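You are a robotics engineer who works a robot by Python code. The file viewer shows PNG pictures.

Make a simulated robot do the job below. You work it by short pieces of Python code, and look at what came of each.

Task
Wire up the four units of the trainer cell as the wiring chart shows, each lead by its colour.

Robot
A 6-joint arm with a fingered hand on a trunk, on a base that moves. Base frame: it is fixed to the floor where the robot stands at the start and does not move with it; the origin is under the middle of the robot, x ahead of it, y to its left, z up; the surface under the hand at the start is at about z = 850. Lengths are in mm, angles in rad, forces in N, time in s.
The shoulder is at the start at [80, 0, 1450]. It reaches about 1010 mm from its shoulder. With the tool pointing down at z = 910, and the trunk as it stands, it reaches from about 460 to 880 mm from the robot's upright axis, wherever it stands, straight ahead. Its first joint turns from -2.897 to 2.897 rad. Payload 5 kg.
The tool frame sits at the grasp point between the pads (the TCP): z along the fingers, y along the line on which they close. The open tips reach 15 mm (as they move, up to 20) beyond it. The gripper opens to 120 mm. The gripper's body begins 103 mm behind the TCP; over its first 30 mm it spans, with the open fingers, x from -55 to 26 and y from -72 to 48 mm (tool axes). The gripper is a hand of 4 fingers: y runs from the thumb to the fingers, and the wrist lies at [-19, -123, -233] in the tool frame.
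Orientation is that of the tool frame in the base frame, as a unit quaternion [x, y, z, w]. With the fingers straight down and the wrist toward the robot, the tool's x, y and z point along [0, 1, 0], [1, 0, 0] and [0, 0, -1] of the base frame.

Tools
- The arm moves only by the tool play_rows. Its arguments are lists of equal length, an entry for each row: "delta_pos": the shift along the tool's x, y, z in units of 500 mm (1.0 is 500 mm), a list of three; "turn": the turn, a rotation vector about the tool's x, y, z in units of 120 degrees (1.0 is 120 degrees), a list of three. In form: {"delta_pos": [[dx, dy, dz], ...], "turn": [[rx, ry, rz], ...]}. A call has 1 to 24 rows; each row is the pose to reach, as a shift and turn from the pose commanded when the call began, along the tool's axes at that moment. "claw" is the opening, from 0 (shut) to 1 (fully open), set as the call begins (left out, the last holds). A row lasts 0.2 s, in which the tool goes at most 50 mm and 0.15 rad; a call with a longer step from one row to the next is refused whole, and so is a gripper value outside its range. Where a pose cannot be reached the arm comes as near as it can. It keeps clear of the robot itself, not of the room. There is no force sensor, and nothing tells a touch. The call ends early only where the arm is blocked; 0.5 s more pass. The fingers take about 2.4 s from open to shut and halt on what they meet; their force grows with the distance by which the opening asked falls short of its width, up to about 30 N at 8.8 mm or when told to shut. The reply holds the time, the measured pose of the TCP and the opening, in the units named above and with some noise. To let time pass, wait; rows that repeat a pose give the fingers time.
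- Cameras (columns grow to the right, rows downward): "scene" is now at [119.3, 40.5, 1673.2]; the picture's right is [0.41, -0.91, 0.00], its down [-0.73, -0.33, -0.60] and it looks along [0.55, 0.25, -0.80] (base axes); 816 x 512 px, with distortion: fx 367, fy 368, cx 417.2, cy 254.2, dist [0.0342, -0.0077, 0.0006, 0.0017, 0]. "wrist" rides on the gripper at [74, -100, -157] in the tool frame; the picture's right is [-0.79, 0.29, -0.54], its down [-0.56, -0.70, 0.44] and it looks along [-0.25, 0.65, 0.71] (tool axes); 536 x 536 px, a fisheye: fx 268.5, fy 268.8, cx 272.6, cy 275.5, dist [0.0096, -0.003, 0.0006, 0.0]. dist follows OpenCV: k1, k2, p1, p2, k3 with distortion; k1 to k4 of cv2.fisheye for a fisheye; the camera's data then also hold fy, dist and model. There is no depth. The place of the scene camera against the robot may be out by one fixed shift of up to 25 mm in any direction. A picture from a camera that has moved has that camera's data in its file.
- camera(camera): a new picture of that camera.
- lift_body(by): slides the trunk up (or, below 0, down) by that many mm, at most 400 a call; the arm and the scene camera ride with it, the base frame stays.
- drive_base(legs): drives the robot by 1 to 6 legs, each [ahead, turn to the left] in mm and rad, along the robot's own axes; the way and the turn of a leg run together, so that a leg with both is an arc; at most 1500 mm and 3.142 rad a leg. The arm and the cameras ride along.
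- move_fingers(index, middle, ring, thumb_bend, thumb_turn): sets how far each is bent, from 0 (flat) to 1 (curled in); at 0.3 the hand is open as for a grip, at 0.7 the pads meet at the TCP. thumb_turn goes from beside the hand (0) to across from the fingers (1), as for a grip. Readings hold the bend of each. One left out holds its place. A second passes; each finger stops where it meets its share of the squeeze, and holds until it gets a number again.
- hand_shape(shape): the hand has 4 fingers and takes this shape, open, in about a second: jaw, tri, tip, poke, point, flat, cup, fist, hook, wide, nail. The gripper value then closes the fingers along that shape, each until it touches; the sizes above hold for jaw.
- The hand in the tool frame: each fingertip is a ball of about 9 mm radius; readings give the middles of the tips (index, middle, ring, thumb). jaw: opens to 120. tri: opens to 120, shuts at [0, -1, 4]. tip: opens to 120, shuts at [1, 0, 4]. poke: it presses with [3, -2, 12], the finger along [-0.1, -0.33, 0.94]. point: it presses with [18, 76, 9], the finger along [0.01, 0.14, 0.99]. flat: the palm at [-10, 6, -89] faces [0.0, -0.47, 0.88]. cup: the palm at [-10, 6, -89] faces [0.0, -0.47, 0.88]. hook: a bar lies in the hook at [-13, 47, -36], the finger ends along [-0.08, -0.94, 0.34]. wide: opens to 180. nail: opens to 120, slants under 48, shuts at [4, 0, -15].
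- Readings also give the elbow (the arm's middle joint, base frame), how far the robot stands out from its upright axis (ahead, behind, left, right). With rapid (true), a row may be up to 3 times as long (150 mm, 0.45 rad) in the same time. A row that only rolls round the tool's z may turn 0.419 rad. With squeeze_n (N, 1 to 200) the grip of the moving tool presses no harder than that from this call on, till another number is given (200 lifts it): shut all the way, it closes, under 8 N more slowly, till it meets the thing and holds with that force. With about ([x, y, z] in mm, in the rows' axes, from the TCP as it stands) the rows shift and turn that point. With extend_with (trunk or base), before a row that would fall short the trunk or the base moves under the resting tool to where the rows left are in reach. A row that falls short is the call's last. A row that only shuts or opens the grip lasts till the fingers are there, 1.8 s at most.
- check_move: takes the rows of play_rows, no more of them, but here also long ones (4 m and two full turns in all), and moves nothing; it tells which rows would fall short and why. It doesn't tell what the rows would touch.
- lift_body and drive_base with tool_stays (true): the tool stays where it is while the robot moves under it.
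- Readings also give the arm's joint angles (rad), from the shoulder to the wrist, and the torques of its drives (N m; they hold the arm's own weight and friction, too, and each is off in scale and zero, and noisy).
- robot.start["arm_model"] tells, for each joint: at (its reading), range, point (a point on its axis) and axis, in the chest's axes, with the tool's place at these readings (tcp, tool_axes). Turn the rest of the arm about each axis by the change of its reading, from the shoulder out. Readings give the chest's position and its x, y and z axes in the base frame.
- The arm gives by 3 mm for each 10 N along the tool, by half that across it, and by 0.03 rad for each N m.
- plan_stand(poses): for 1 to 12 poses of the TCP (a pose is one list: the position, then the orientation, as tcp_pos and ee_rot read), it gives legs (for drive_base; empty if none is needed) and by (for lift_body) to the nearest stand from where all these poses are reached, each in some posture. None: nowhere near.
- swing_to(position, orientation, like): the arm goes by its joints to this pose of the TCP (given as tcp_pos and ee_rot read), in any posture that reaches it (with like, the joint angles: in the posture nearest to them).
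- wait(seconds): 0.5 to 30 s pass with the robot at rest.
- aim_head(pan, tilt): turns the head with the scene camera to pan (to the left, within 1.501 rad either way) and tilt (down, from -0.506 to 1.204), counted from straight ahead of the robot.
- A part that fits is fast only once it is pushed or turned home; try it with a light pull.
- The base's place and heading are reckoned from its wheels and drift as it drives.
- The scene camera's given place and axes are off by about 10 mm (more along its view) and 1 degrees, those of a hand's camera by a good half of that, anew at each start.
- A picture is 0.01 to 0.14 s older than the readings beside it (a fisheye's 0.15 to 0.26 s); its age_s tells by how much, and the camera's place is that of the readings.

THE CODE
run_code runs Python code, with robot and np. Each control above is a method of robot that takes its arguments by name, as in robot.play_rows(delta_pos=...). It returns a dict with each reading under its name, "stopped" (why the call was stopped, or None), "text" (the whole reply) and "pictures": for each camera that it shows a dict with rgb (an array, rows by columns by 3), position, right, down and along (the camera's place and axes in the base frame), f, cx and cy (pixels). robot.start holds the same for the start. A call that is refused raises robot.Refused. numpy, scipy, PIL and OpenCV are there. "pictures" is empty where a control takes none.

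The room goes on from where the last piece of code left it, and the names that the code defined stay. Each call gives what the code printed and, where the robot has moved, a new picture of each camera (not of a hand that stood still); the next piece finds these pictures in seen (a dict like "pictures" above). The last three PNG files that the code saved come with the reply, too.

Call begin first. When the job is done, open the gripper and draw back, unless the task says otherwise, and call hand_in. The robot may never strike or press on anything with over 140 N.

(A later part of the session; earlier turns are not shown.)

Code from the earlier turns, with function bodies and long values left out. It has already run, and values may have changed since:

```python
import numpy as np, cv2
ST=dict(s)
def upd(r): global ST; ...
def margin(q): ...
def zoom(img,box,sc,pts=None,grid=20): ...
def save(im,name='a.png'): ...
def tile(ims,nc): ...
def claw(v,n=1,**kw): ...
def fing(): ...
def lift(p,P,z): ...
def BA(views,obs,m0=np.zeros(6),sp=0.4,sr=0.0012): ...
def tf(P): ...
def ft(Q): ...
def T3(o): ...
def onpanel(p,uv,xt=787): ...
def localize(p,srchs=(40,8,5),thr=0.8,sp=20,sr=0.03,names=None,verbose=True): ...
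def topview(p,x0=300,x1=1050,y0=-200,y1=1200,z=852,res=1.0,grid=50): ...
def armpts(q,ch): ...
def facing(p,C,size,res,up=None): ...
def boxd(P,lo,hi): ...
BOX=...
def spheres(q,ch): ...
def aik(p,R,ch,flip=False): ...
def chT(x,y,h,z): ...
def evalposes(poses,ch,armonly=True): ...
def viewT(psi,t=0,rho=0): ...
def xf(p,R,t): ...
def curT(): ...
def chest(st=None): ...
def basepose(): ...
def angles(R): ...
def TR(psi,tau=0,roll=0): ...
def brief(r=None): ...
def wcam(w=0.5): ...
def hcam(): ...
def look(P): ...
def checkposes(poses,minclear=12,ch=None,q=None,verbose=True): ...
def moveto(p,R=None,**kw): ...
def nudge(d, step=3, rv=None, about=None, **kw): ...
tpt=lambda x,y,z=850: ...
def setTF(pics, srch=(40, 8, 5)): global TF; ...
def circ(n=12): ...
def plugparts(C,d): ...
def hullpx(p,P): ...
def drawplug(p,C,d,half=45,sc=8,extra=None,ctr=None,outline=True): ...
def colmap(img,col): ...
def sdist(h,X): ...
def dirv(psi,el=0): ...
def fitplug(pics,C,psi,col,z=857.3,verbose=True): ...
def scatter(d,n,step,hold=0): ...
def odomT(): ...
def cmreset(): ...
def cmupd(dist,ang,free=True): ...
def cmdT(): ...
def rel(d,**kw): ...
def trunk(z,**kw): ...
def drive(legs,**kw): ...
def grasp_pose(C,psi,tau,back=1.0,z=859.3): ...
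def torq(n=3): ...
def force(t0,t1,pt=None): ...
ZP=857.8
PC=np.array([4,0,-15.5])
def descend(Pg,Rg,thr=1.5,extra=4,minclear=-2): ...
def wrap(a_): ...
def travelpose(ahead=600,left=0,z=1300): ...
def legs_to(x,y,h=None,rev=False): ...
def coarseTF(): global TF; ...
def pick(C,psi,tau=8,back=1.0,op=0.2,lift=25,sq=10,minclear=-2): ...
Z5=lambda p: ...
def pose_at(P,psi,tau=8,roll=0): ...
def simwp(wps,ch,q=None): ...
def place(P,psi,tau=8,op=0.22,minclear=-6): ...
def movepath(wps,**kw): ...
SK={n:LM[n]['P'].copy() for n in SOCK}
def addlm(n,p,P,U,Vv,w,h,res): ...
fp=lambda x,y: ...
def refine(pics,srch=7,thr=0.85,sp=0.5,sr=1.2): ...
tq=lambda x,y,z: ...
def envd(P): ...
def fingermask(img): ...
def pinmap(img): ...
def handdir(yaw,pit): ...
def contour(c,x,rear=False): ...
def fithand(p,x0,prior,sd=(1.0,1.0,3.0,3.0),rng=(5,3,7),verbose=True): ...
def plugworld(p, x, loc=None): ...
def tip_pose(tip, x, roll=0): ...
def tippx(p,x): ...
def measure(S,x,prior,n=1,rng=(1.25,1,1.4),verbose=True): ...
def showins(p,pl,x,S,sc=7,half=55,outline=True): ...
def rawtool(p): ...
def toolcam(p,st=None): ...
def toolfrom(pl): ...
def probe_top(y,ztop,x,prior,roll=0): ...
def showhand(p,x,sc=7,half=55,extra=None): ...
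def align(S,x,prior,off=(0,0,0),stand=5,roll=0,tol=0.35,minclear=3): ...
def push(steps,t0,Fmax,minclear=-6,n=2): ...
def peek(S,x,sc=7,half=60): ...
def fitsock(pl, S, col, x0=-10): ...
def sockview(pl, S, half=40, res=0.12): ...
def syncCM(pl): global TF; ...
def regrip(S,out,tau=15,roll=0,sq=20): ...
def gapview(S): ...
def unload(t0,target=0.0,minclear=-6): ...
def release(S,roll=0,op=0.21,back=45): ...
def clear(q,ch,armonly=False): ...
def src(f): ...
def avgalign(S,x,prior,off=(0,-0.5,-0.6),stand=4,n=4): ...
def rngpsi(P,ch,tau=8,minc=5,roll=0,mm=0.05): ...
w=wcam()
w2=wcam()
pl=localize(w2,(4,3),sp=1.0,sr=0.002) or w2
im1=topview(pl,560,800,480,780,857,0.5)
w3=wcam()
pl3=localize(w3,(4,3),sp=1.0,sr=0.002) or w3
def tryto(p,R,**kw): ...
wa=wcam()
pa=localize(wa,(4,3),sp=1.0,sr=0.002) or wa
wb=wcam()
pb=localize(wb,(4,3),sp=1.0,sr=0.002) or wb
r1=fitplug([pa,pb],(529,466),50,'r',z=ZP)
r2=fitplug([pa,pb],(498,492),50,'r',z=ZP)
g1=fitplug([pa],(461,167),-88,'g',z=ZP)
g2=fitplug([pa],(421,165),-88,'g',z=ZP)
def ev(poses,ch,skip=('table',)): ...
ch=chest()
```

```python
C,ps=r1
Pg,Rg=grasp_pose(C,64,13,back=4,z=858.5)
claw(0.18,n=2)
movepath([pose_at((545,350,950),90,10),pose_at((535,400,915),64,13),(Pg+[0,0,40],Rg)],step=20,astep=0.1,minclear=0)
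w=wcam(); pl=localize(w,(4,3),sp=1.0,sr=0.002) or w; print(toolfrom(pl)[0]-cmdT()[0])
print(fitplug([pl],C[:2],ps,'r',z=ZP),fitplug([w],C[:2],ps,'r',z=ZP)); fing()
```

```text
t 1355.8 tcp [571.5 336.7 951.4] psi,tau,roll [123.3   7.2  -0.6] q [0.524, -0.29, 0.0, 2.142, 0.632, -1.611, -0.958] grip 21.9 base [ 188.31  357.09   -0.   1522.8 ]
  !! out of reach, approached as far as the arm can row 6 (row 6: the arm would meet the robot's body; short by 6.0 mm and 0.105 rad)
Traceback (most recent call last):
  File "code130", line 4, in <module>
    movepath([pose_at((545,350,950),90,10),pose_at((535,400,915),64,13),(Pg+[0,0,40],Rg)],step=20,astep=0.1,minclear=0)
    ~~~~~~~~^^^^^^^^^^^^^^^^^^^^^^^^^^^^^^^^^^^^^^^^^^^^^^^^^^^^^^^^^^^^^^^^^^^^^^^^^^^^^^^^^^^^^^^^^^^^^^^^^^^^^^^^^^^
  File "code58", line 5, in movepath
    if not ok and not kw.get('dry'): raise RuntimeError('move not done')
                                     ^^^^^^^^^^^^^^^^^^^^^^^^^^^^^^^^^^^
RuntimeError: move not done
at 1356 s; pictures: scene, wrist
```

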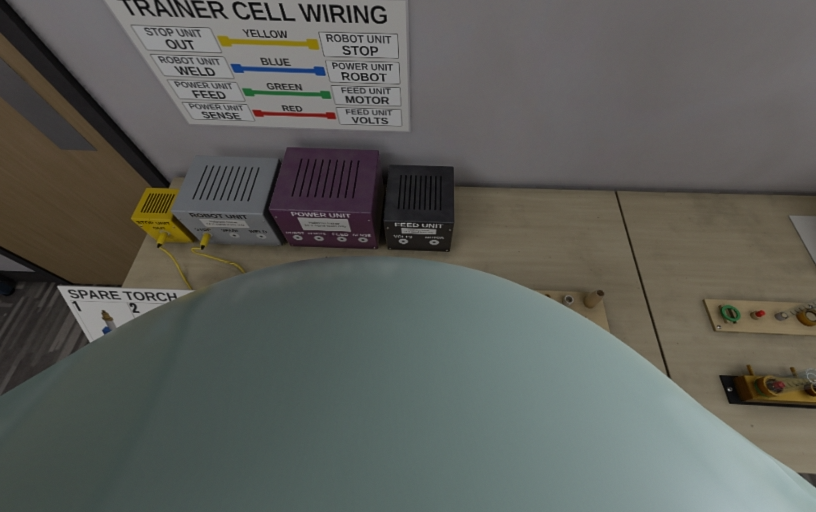

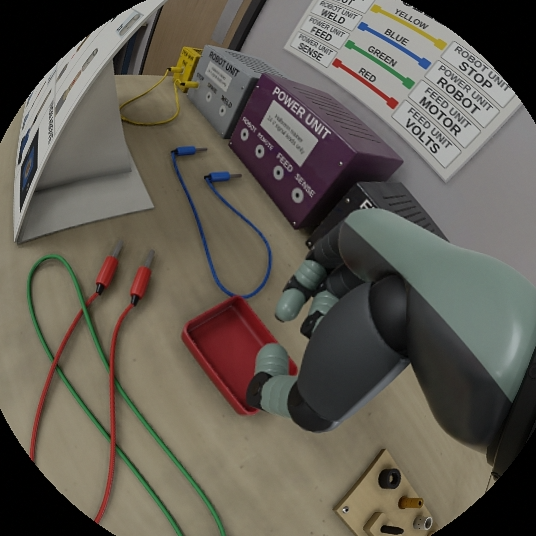

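```python
_margin0=margin
def margin(q): return min(_margin0(q),q[1]+0.27)
for st in [(60,357,0,1450),(20,357,0,1450),(20,357,0,1400),(-20,357,0,1400),(60,357,0,1520)]:
    ch=chT(*st); print(st)
    print('  r1',ev([pose_at(r1[0]+[0,0,dz],64,13) for dz in (1,45,110)],ch),'r2',ev([pose_at(r2[0]+[0,0,dz],58,13) for dz in (1,45)],ch),
      'g rev',ev([pose_at(g[0]+[0,0,dz],92,3) for dz in (1,45) for g in(g1,g2)],ch),'g nat',ev([pose_at(g[0]+[0,0,dz],-80,13) for dz in (1,45) for g in(g1,g2)],ch))
    for n in ('VOLTS','FEED'):
        print('  ',n,[(ro,)+ev([pose_at(SK[n]-[dx,0,0],0,13,ro) for dx in (22,75)],ch) for ro in (10,30,45,55)])
```

```text
(60, 357, 0, 1450)
  r1 ((2.5, 'tray', 'hand12'), -0.02) r2 ((27.2, 'sign', 'hand15'), -0.04) g rev ((25.5, 'torch', 'hand2'), 0.03) g nat ((67.5, 'board', 'hand7'), -0.32)
   VOLTS [(10, (9.2, 'feed', 'hand9'), 0.28), (30, (9.2, 'feed', 'hand9'), 0.31), (45, (9.3, 'feed', 'hand9'), 0.33), (55, (9.3, 'feed', 'hand9'), 0.36)]
   FEED [(10, (-42.3, 'sign', 'fore'), 0.24), (30, (-7.3, 'sign', 'fore'), 0.31), (45, (9.3, 'power', 'hand9'), 0.39), (55, (9.3, 'power', 'hand9'), 0.45)]
(20, 357, 0, 1450)
  r1 ((2.5, 'tray', 'hand12'), 0.08) r2 ((27.1, 'sign', 'hand15'), 0.04) g rev ((25.5, 'torch', 'hand2'), 0.09) g nat ((67.5, 'board', 'hand7'), -0.31)
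   VOLTS [(10, (9.2, 'feed', 'hand9'), 0.35), (30, (9.2, 'feed', 'hand9'), 0.36), (45, (9.3, 'feed', 'hand9'), 0.39), (55, (9.3, 'feed', 'hand9'), 0.41)]
   FEED [(10, (-37.4, 'sign', 'fore'), 0.29), (30, (-7.7, 'sign', 'fore'), 0.38), (45, (9.3, 'power', 'hand9'), 0.45), (55, (9.3, 'power', 'hand9'), 0.51)]
(20, 357, 0, 1400)
  r1 ((2.5, 'tray', 'hand12'), 0.09) r2 ((27.1, 'sign', 'hand15'), 0.06) g rev ((25.5, 'torch', 'hand2'), 0.11) g nat ((67.5, 'board', 'hand7'), -0.42)
   VOLTS [(10, (9.2, 'feed', 'hand9'), 0.23), (30, (9.2, 'feed', 'hand9'), 0.23), (45, (9.3, 'feed', 'hand9'), 0.26), (55, (9.3, 'feed', 'hand9'), 0.28)]
   FEED [(10, (-42.8, 'sign', 'fore'), 0.21), (30, (-10.1, 'sign', 'fore'), 0.25), (45, (9.2, 'power', 'hand9'), 0.32), (55, (9.3, 'power', 'hand9'), 0.37)]
(-20, 357, 0, 1400)
  r1 ((2.5, 'tray', 'hand12'), 0.19) r2 ((27.1, 'sign', 'hand15'), 0.15) g rev ((25.5, 'torch', 'hand2'), 0.18) g nat ((67.5, 'board', 'hand7'), -0.4)
   VOLTS [(10, (9.2, 'feed', 'hand9'), 0.3), (30, (9.2, 'feed', 'hand9'), 0.3), (45, (9.3, 'feed', 'hand9'), 0.32), (55, (9.3, 'feed', 'hand9'), 0.35)]
   FEED [(10, (-41.9, 'sign', 'fore'), -0.01), (30, (-11.0, 'sign', 'fore'), 0.33), (45, (9.2, 'power', 'hand9'), 0.39), (55, (9.3, 'power', 'hand9'), 0.44)]
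(60, 357, 0, 1520)
  r1 ((2.5, 'tray', 'hand12'), -0.02) r2 ((27.2, 'sign', 'hand15'), -0.04) g rev ((25.6, 'torch', 'hand2'), 0.02) g nat ((67.5, 'board', 'hand7'), -0.14)
   VOLTS [(10, (9.2, 'feed', 'hand9'), 0.46), (30, (9.2, 'feed', 'hand9'), 0.5), (45, (9.3, 'feed', 'hand9'), 0.53), (55, (9.3, 'feed', 'hand9'), 0.55)]
   FEED [(10, (-23.9, 'sign', 'fore'), 0.24), (30, (-0.3, 'sign', 'fore'), 0.51), (45, (9.3, 'power', 'hand9'), 0.59), (55, (9.3, 'power', 'hand9'), 0.61)]
at 1356 s; pictures: none, as the robot has not moved
```

```python
cmreset()
drive([[-178,0]],tool_stays=True); trunk(1475,tool_stays=True); brief()
look((650,400,850))
w1=wcam()
moveto(*pose_at((560,380,960),85,10),step=20,minclear=5)
w2=wcam()
pics=setTF([w1,w2],(30,8,5)); brief()
r1=fitplug(pics,r1[0][:2],52,'r',z=ZP); r2=fitplug(pics,r2[0][:2],52,'r',z=ZP)
```

```text
t 1363.6 tcp [572.3 339.1 951.2] psi,tau,roll [123.3   7.2  -0.4] q [0.309, 0.14, 0.0, 1.836, 0.567, -1.602, -0.724] grip 21.9 base [  12.07  357.01   -0.   1477.42]
loc n 28 med 0.06 out 0 d [ 0.728  0.277 -0.986  0.5   -1.295 -3.295] sd [0.1 0.2 0.2 0.3 0.4 0.4]
loc n 27 med 0.08 out 1 d [-0.512 -1.887 -1.189 -1.65  -0.436 -2.587] sd [0.2 0.2 0.2 0.4 0.6 0.4]
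TF step [ 0.109 -0.791 -0.93  -0.435 -0.551 -2.764] per view [[0.8, 1.0, -0.1, 1.0, -0.7, -0.5], [-0.8, -1.0, -0.2, -1.4, 0.1, 0.1]]
t 1367.5 tcp [561.3 378.3 944.1] psi,tau,roll [84.9  9.9  0. ] q [0.077, -0.056, 0.0, 2.039, 0.136, -1.33, 0.08] grip 21.9 base [  11.95  357.83   -0.   1476.24]
plug r [525.5 462.9  51.4] rms 0.17
plug r [494.5 487.8  51.2] rms 0.17
at 1367 s; pictures: scene, wrist
```

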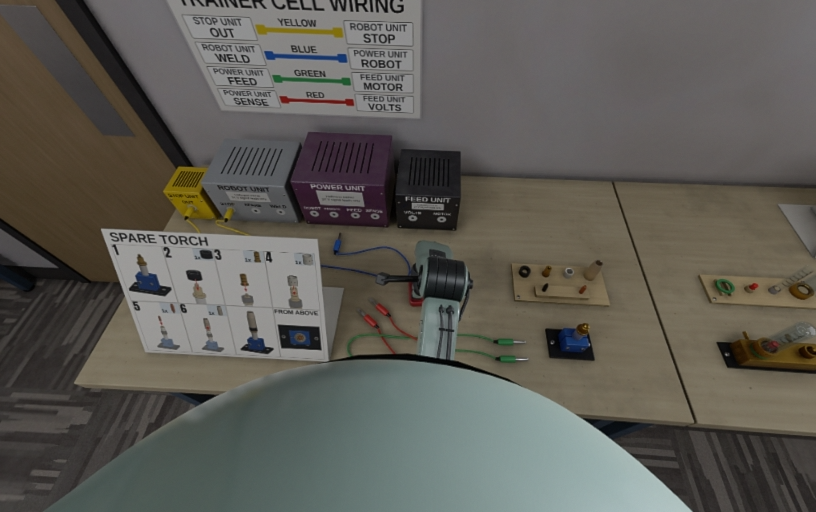

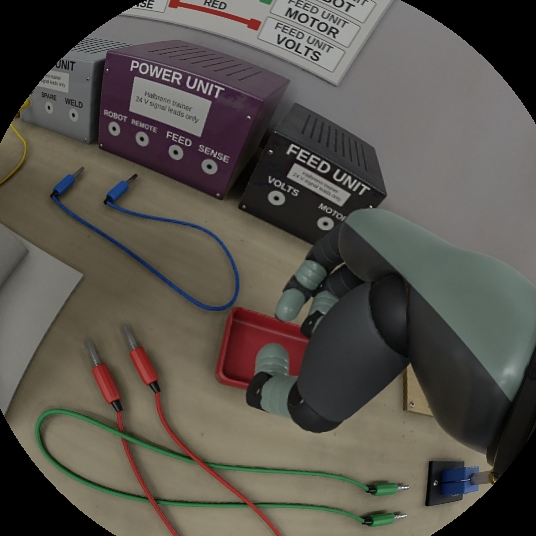

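```python
C,ps=r1
Pg,Rg=grasp_pose(C,62,13,back=4,z=858.5)
movepath([pose_at((535,410,920),62,13),(Pg+[0,0,36],Rg)],step=15,astep=0.1,minclear=0)
w=wcam(); pl=localize(w,(4,3),sp=1.0,sr=0.002) or w; print(toolfrom(pl)[0]-cmdT()[0])
print(fitplug([pl],C[:2],ps,'r',z=ZP),fitplug([w],C[:2],ps,'r',z=ZP)); fing()
h=hcam(); save(zoom(h['rgb'],(280,230,440,370),6))
```

```text
loc n 14 med 0.08 out 0 d [ 1.027 -1.364  1.386  0.728 -1.283 -0.272] sd [0.2 0.3 0.6 0.5 1.6 0.7]
[-1.061 -2.399  0.001]
plug r [526.7 464.9  52.2] rms 0.45
plug r [525.1 466.9  52.6] rms 0.46
(array([526.656, 464.852, 857.8  ]), np.float64(52.22503925896373)) (array([525.146, 466.928, 857.8  ]), np.float64(52.63941454790906))
nail 21.9 [0.72, 0.93, 0.95, 0.48, 1.0] [[4.4, 19.8, -14.8], [-10.7, -3.6, -54.6], [-33.0, -8.7, -64.8], [2.4, -21.2, -17.4]]
at 1370 s; pictures: scene, wrist, a.png
```

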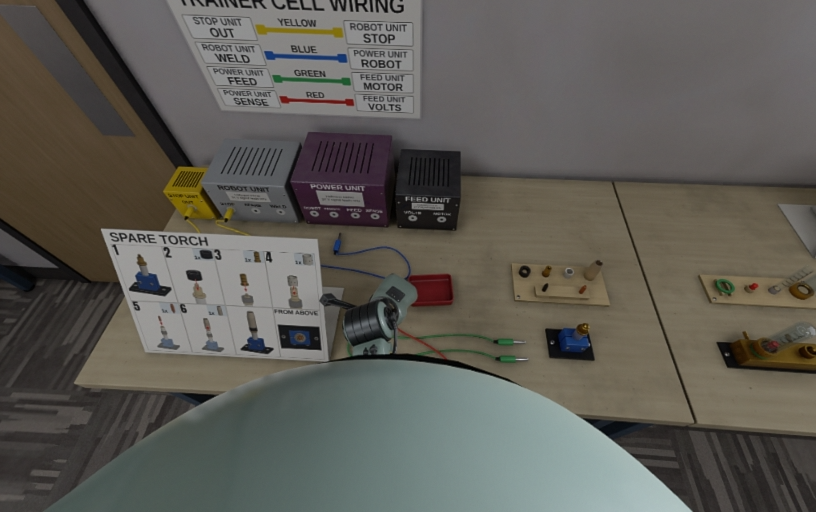

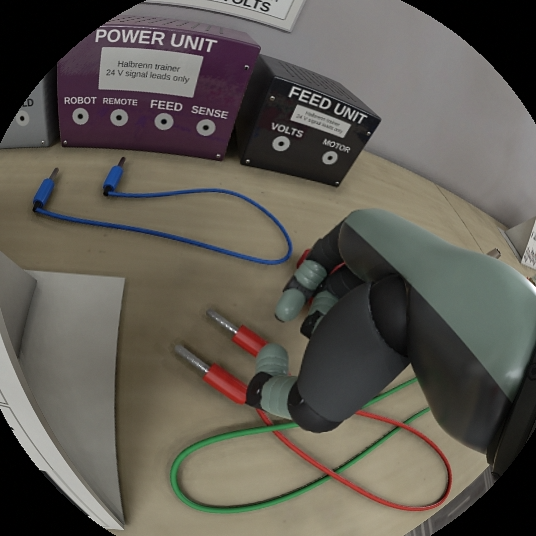

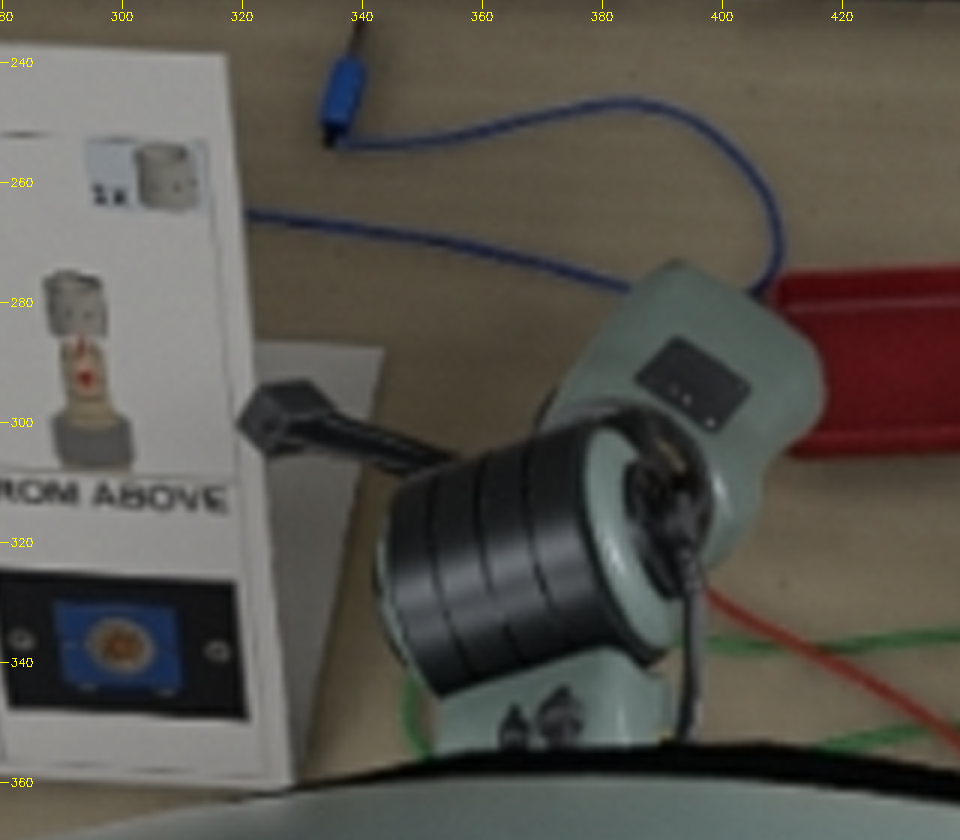

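```python
pick(r1[0]+[0.5,1.5,0],62,13,back=4,op=0.18,lift=22,minclear=-3)
```

```text
touch: ball z 867.8 F [-1.1 -1.7  7.6] xy err [-0.2  0. ]
nail 7.8 [0.74, 1.0, 1.0, 0.48, 1.0] [[4.4, 11.9, -14.4], [-11.9, -4.1, -66.7], [-33.1, -5.8, -75.3], [3.9, -16.3, -15.5]]
at 1382 s; pictures: scene, wrist, pick.png
```

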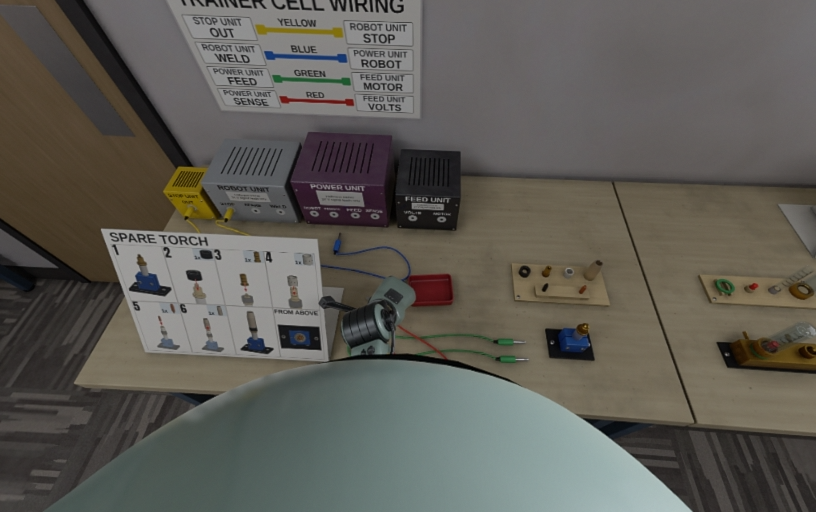

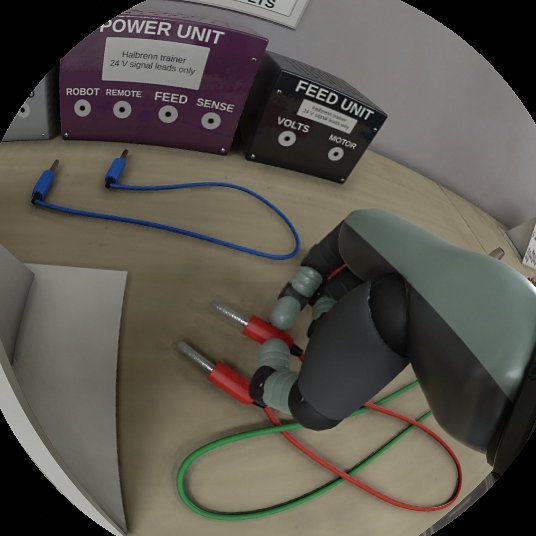

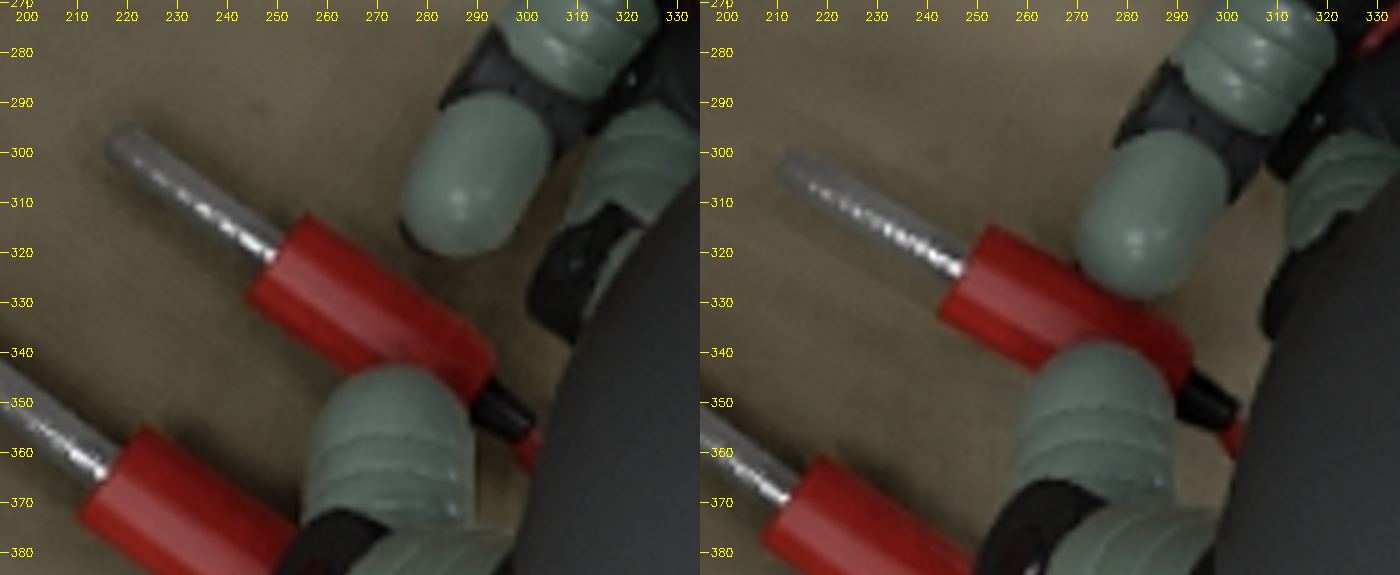

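```python
movepath([pose_at((545,470,882),75,13),pose_at((566,478,878),86,13)],step=6,astep=0.05,minclear=-3)
t0=torq(4)
for k in range(10):
    rel((0,0,-2),step=2,free=False,minclear=-6); F=force(t0,torq(2))
    if F[2]>1.0: break
print(curT()[0]+curT()[1]@PC,F)
claw(0.2,n=3); upd(robot.wait(seconds=0.5)); rel((0,0,40),step=8,minclear=-6)
moveto(*pose_at((580,420,940),86,13),step=15,minclear=0)
w=wcam(); pl=localize(w,(4,3),sp=1.0,sr=0.002) or w; print(toolfrom(pl)[0]-cmdT()[0])
save(topview(pl,420,700,300,600,857,0.4))
```

```text
[565.497 478.257 865.749] [0.249 0.349 1.673]
loc n 24 med 0.06 out 0 d [ 0.163 -1.58   0.738 -1.293  0.59   0.261] sd [0.1 0.2 0.2 0.4 0.7 0.5]
[-1.528  1.367 -0.03 ]
at 1398 s; pictures: scene, wrist, a.png
```

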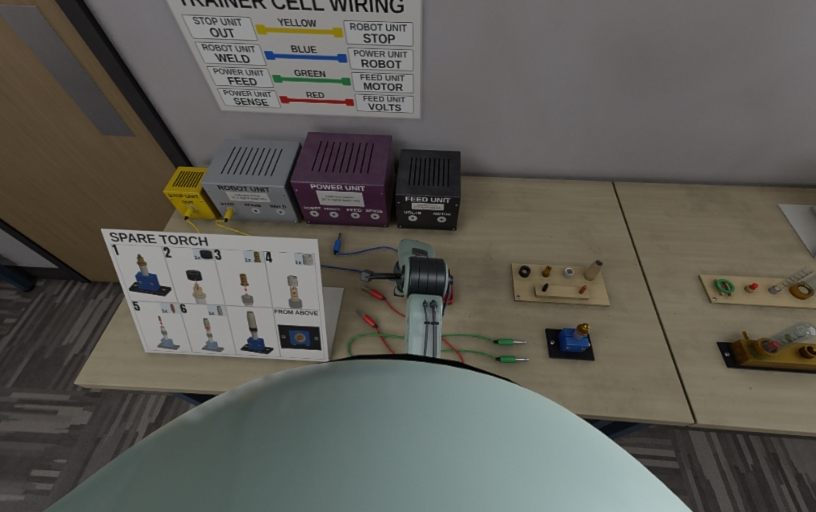

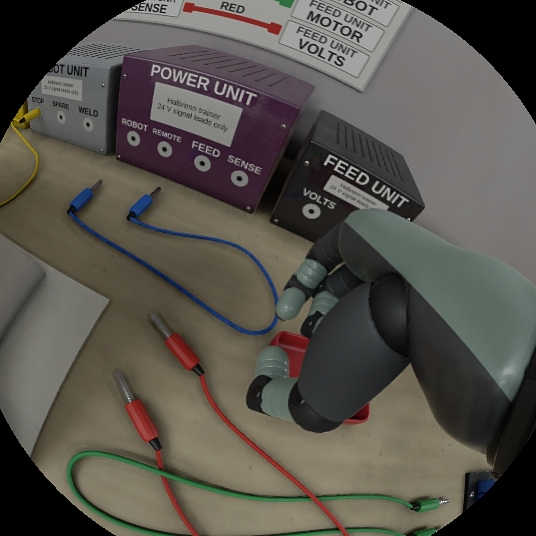

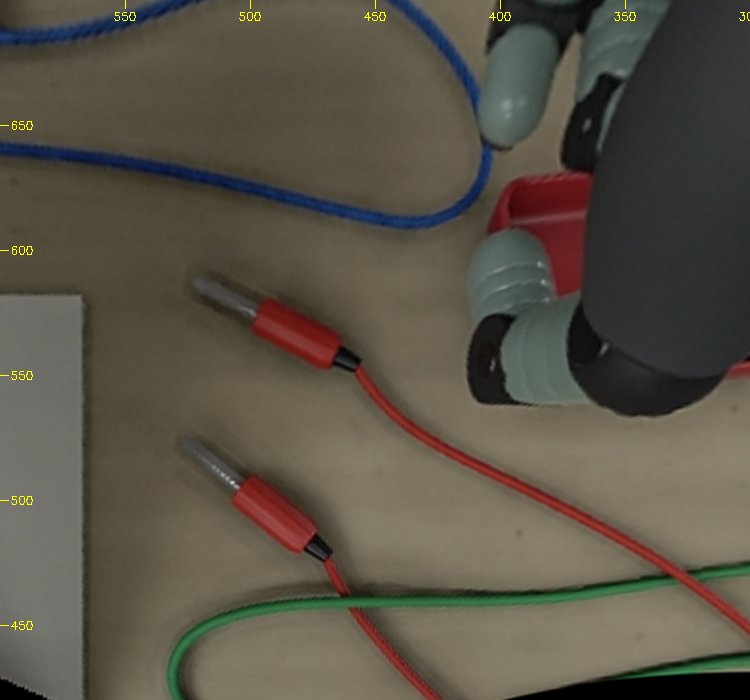

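```python
def pick(C,psi,tau=8,back=1.0,op=0.2,lift=25,sq=10,minclear=-2,zmax=862.5):
    Pg,Rg=grasp_pose(C,psi,tau,back=back,z=858.5)
    if abs(ST['grip_width']-op*115)>4: claw(op,n=2)
    moveto(Pg+[0,0,40],Rg,step=20,minclear=minclear)
    moveto(Pg+[0,0,20],Rg,step=8,minclear=minclear); t0=torq(4)
    for dz in (13,8,4,2):
        moveto(Pg+[0,0,dz],Rg,step=3,minclear=minclear,free=False); F=force(t0,torq(3))
        if F[2]>1.8: break
    for k in range(7):
        if F[2]>1.5: break
        rel((0,0,-1),step=2,free=False,minclear=minclear-6); F=force(t0,torq(3))
    zb=curT()[0][2]-Pg[2]+858.5
    print('  touch: ball z %.1f F'%zb,F.round(1),'xy err',(curT()[0]-Pg)[:2].round(1))
    i0=Z5(wcam(0))
    if zb>zmax:
        print('too high, not closing'); rel((0,0,15),step=4,minclear=minclear-6); save(i0,'pick.png'); return False
    claw(0,n=3,squeeze_n=5); upd(robot.wait(seconds=1.0)); claw(0,n=2,squeeze_n=sq); upd(robot.wait(seconds=0.5))
    rel((0,0,lift),step=4,minclear=minclear-6); fing(); w=wcam()
    save(tile([i0,Z5(w)],2),'pick.png'); return True
r1=fitplug([pl],(567,481),63,'r',z=ZP)
print(ev([grasp_pose(r1[0],76,13,back=4,z=858.5)],chest()))
moveto(*pose_at((567,460,905),76,13),step=15,minclear=-3)
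pick(r1[0]+[0.7,-0.7,0],76,13,back=4,op=0.2,lift=22,minclear=-4)
```

```text
plug r [565.7 480.7  62.5] rms 0.11
((3.1, 'tray', 'hand12'), 0.18)
  touch: ball z 859.2 F [-1.  -0.1  2.7] xy err [-0.4  0.1]
nail 10.1 [0.74, 0.99, 1.0, 0.48, 1.0] [[5.8, 12.9, -15.0], [-10.9, -2.8, -66.4], [-32.7, -4.8, -74.2], [4.3, -18.4, -15.3]]
at 1418 s; pictures: scene, wrist, pick.png
```

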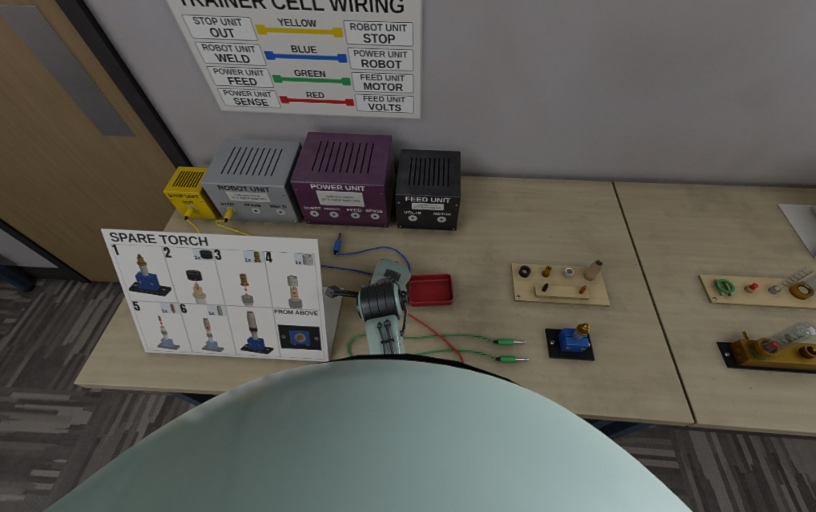

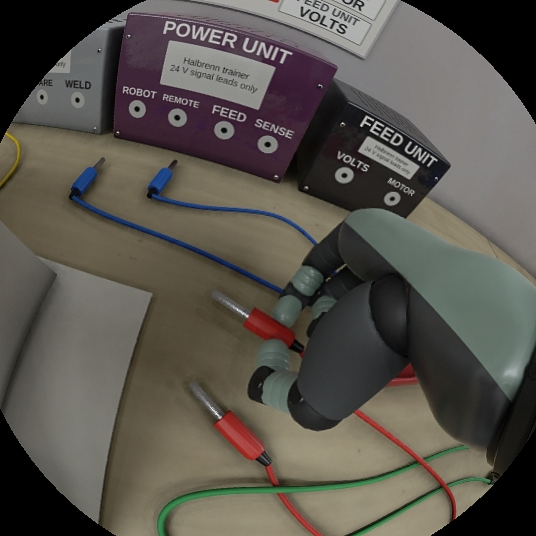

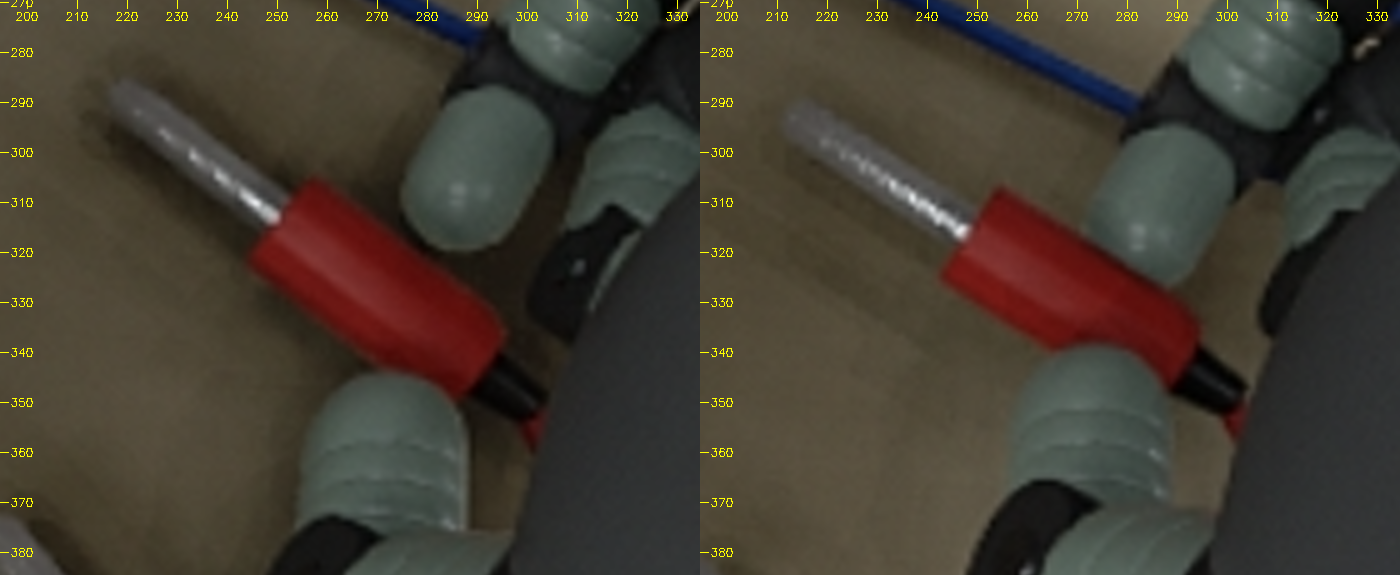

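```python
PRI=[3.6,-2.6,-15.2,6,13]
p=wcam(); XH=fithand(p,[8.5,-2,-14,6,13],PRI); i0=showhand(p,XH)
S=SK['VOLTS']; RO=20
wp=[pose_at((610,480,915),76,13),pose_at((665,460,925),55,13,10),pose_at((690,420,915),25,13,RO),tip_pose(S-[25,0,0],XH,RO)]
movepath(wp,step=12,astep=0.07,minclear=3)
p,pl,XH,tip=measure(S,XH,PRI,rng=(2.5,2,2.8)); brief()
save(tile([i0,showins(p,pl,XH,S)],2))
```

```text
hand fit [  9.   -3.  -13.3   7.9  11.9] tip [54.5  3.3 -3.6] px [[248.5, 315.9], [211.6, 291.4]]
check BAD (-1.5, 'sign', 'hand15') margin 0.21 jump 0.07 [-0.15  0.41  0.    1.31 -0.31 -1.51  1.68]
Traceback (most recent call last):
  File "code137", line 5, in <module>
    movepath(wp,step=12,astep=0.07,minclear=3)
    ~~~~~~~~^^^^^^^^^^^^^^^^^^^^^^^^^^^^^^^^^^
  File "code58", line 5, in movepath
    if not ok and not kw.get('dry'): raise RuntimeError('move not done')
                                     ^^^^^^^^^^^^^^^^^^^^^^^^^^^^^^^^^^^
RuntimeError: move not done
at 1418 s; pictures: scene, wrist
```

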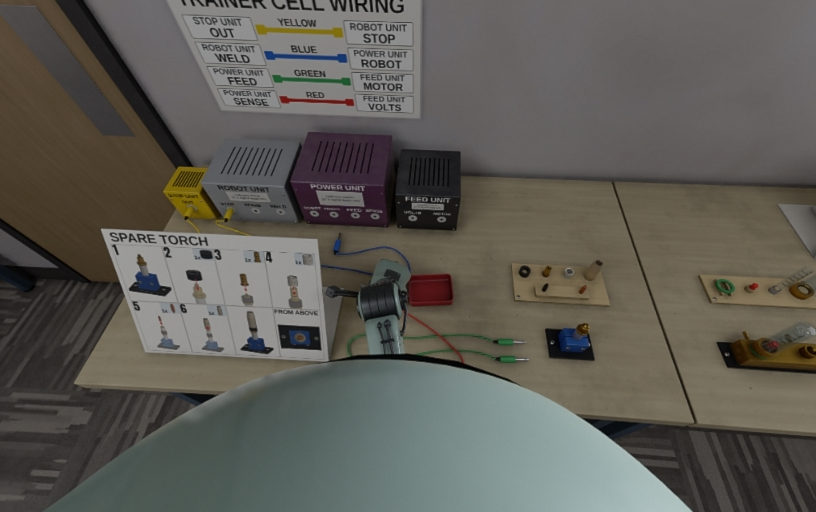

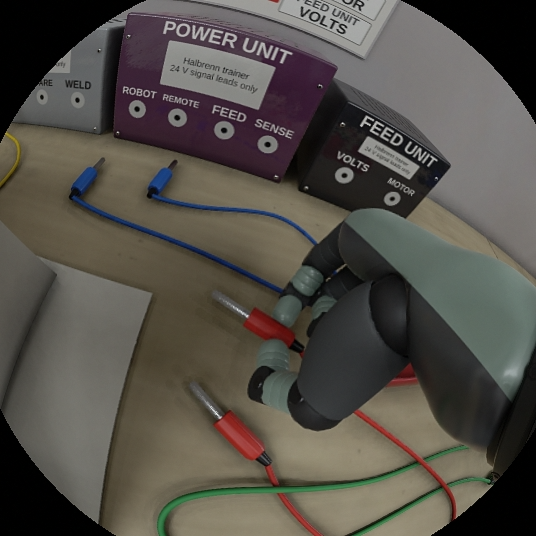

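```python
wp=[pose_at((570,462,905),78,13),pose_at((615,458,920),76,13),pose_at((670,452,925),55,13,10),pose_at((690,420,915),25,13,RO),tip_pose(S-[25,0,0],XH,RO)]
movepath(wp,step=12,astep=0.07,minclear=0)
p,pl,XH,tip=measure(S,XH,PRI,rng=(2.5,2,2.8)); brief()
save(tile([i0,showins(p,pl,XH,S)],2))
```

```text
loc n 9 med 0.16 out 0 d [ 1.523 -0.28   1.105  2.027  0.911  0.558] sd [0.2 0.2 0.1 0.8 1.1 0.5]
hand fit [  8.8  -3.  -13.5   5.3  13.1] tip [54.3  1.2 -2.9] px [[248.4, 317.1], [210.1, 294.1]]
  tip-socket [-26.7  -0.4   1.1] front [-56.7  -1.9   1.1] dir deg [2.9 0. ]
t 1424.6 tcp [707.6 406.2 885.5] psi,tau,roll [ 8.3 15.1 19.7] q [-0.148, 0.405, 0.0, 1.323, -0.312, -1.51, 1.681] grip 10.6 base [  11.72  358.79   -0.   1476.75]
at 1425 s; pictures: scene, wrist, a.png
```

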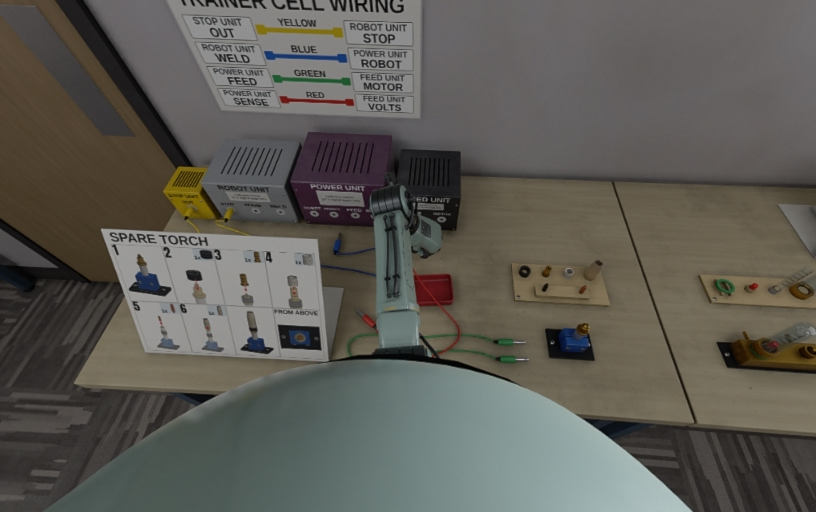

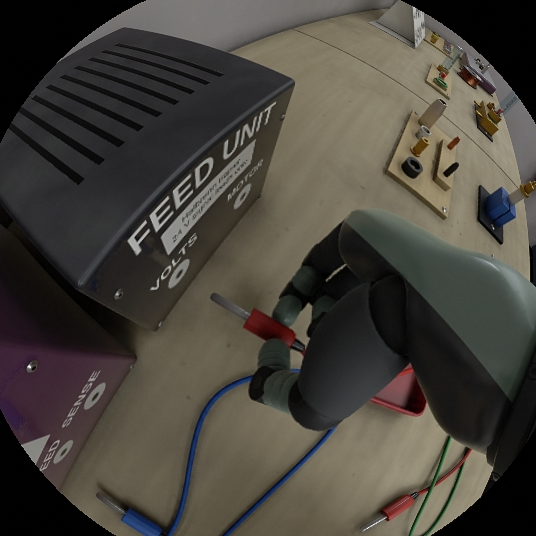

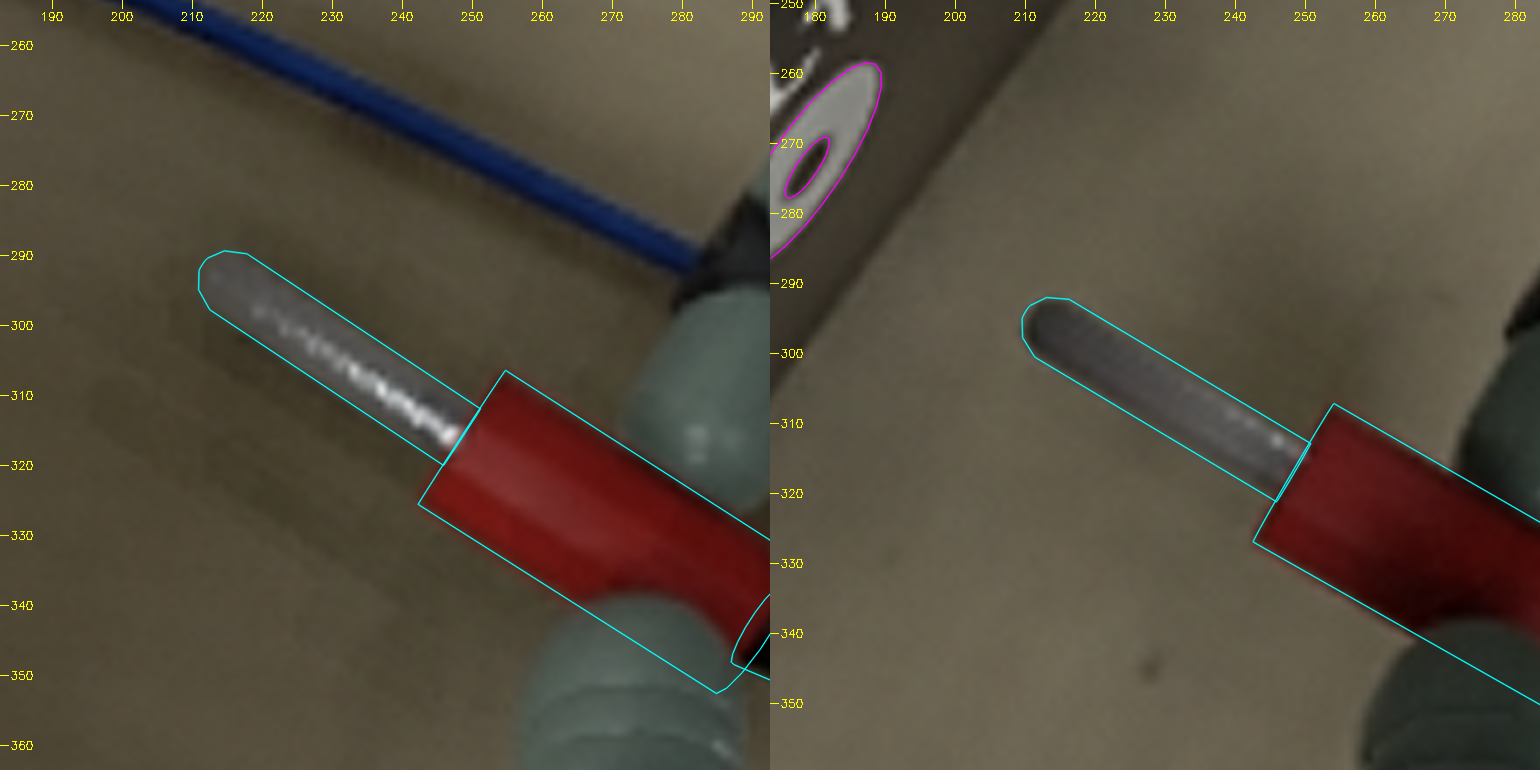

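```python
def offs(ro): a=np.radians(36-ro); return (0,-0.8*np.sin(a),-0.8*np.cos(a))
moveto(*tip_pose(S-[12,0,0],XH,RO),step=4,minclear=3,free=False)
p,pl,XH,tip=align(S,XH,PRI,offs(RO),stand=6,roll=RO)
XH=avgalign(S,XH,PRI,offs(RO),stand=4,n=3)
t0=torq(5)
ok=push([3,2,2,2,2],t0,3.0)
save(peek(S,XH))
```

```text
loc n 10 med 0.15 out 0 d [ 0.446 -0.347  1.361  1.155  3.862 -0.121] sd [0.2 0.1 0.1 0.7 1.1 0.6]
hand fit [  8.6  -3.1 -13.4   5.5  13.2] tip [54.2  1.3 -2.7] px [[248.4, 317.2], [210.2, 294.3]]
  tip-socket [-12.8  -2.2  -0.5] front [-42.8  -2.2  -0.4] dir deg [-0.  -0.3]
  tip-socket [-4.6 -0.1  1. ] front [-34.6  -0.1   1.2] dir deg [ 0.  -0.4]
  tip-socket [-4.6 -0.1  0.8] front [-34.6  -0.1   1. ] dir deg [ 0.  -0.4]
  tip-socket [-4.6  0.   0.4] front [-34.6  -0.1   0.7] dir deg [ 0.3 -0.4]
  tip-socket [-4.3  0.   0.6] front [-34.3  -0.    0.8] dir deg [ 0.1 -0.4]
corr [0.6 0.2 0.2]
  cmd x 733.3 read [733.6 410.1 885.6] F [-0.2 -0.1 -0.1] 10.6
  cmd x 735.3 read [736.1 409.3 886.2] F [-0.3  0.   0.5] 10.6
  cmd x 737.3 read [736.6 409.8 884.9] F [ 0.1 -0.1  0. ] 10.6
  cmd x 739.3 read [739.  409.5 885.8] F [ 0.2 -0.1 -0.7] 10.6
  cmd x 741.3 read [740.2 409.  886. ] F [ 0.2 -0.2 -0.6] 10.7
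loc n 5 med 0.15 out 0 d [ 0.73  -1.496  0.967  2.429  0.134 -1.025] sd [0.2 0.2 0.1 1.1 1.1 0.7]
  model front [-24.1   0.5   1.6] tool [740.7 407.6 885.9]
at 1438 s; pictures: scene, wrist, a.png
```

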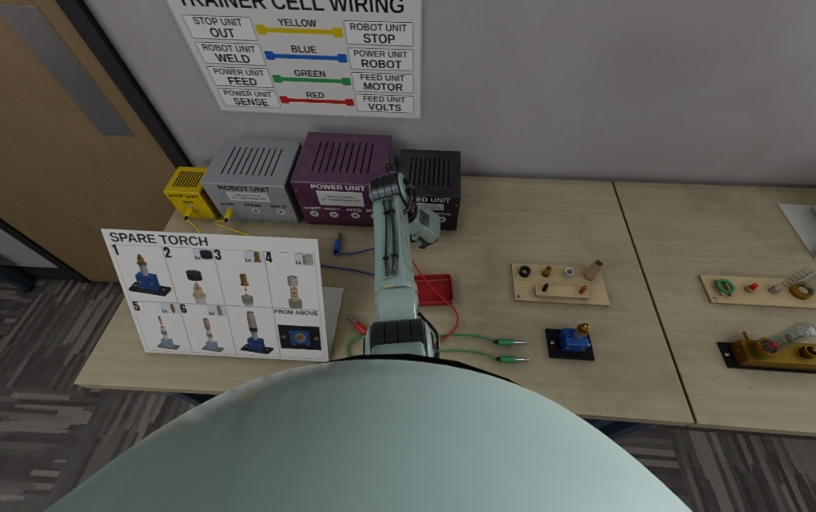

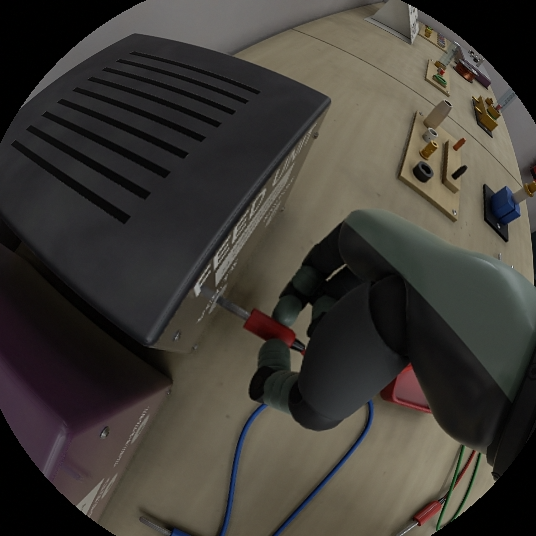

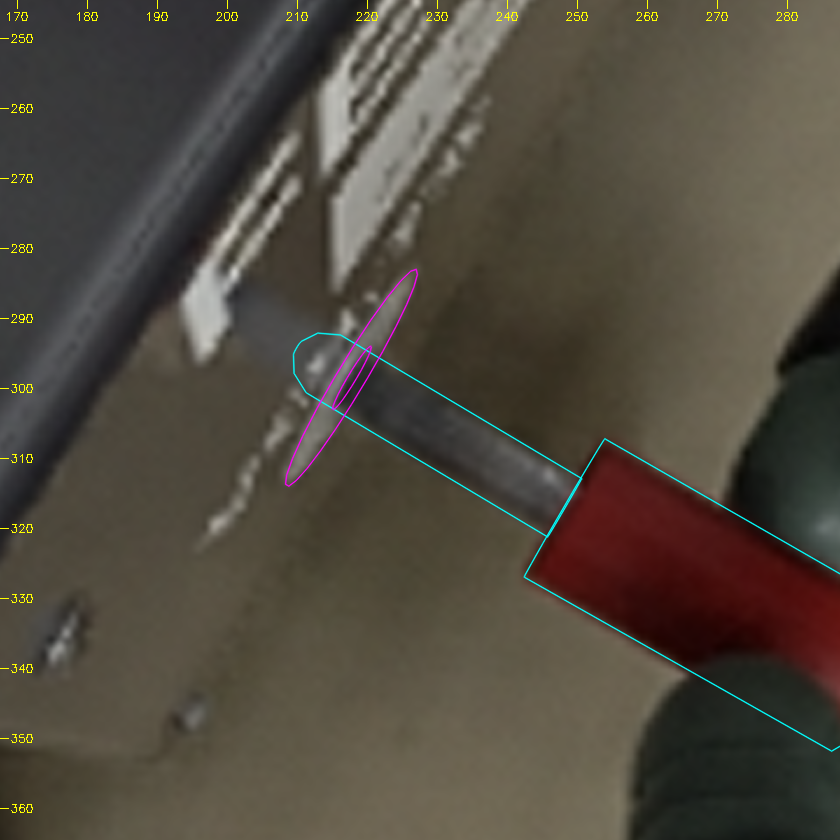

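```python
ok=push([3,3],t0,5)
claw(0,n=2,squeeze_n=20); upd(robot.wait(seconds=0.5))
ok=push([3,3,3,3,2,2,2,2,2,2,1.5,1.5,1.5],t0,12.5)
save(peek(S,XH))
```

```text
cmd x 744.3 read [743.1 411.7 886.2] F [ 0.3 -0.3 -1. ] 10.7
  cmd x 747.3 read [746.3 409.9 886.9] F [-2.8 -0.4 -0.3] 9.4
  cmd x 750.3 read [750.  408.5 887.4] F [-3.4 -1.  -1.3] 8.5
  cmd x 753.3 read [751.8 409.5 886.6] F [-4.1 -1.1 -1.1] 8.5
  cmd x 756.3 read [753.7 409.8 885.9] F [-7.7 -1.3 -0.4] 8.5
  cmd x 759.3 read [754.3 409.6 886.3] F [-11.6  -0.7   0.2] 9.1
  cmd x 761.3 read [755.4 409.  885.3] F [-15.2   0.1   3.4] 9.3
loc n 3 med 0.1 out 0 d [ 1.017 -0.788  0.425  1.666  0.992 -0.991] sd [0.1 0.2 0.2 1.4 1.  0.6]
  model front [-9.  -0.2  0.6] tool [755.8 407.1 884.8]
at 1449 s; pictures: scene, wrist, a.png
```

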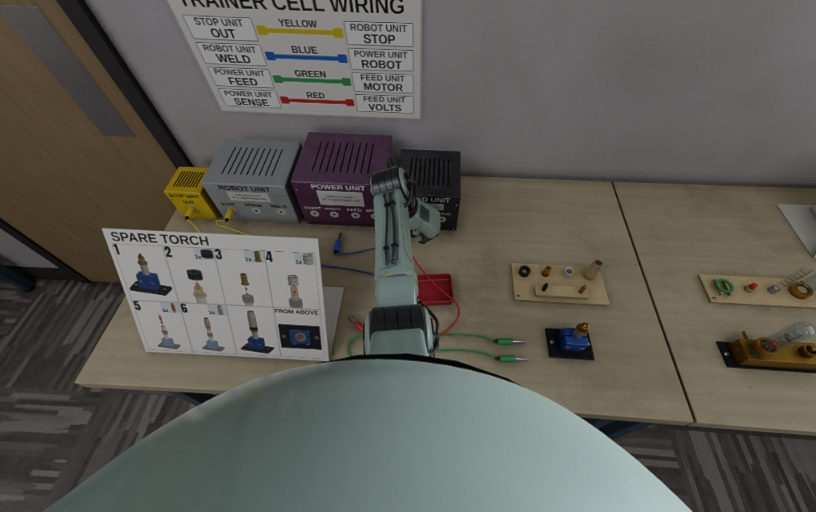

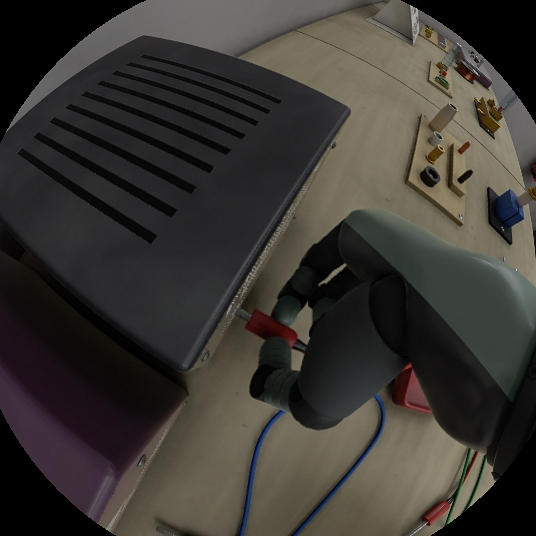

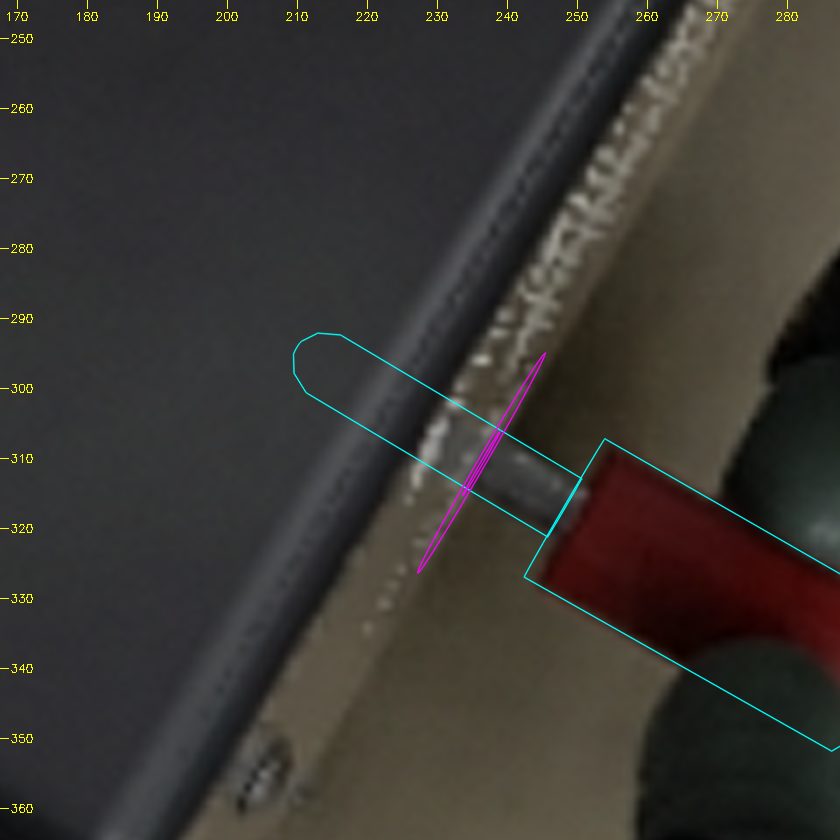

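```python
claw(0,n=2,squeeze_n=24)
ok=push([1.2,1.2,1.2],t0,19)
save(peek(S,XH))
```

```text
cmd x 762.5 read [758.7 410.1 885.3] F [-11.5  -0.7   1.8] 9.1
  cmd x 763.7 read [759.7 409.3 884.7] F [-11.   -1.    0.7] 9.1
  cmd x 764.9 read [760.1 409.2 884.7] F [-12.2  -0.9   1.4] 9.1
loc n 3 med 0.09 out 0 d [ 1.215 -0.081  0.937  2.138  0.298 -0.815] sd [0.1 0.2 0.2 1.4 1.  0.6]
  model front [-4.7 -0.   1.1] tool [760.1 407.2 885.3]
at 1453 s; pictures: scene, wrist, a.png
```

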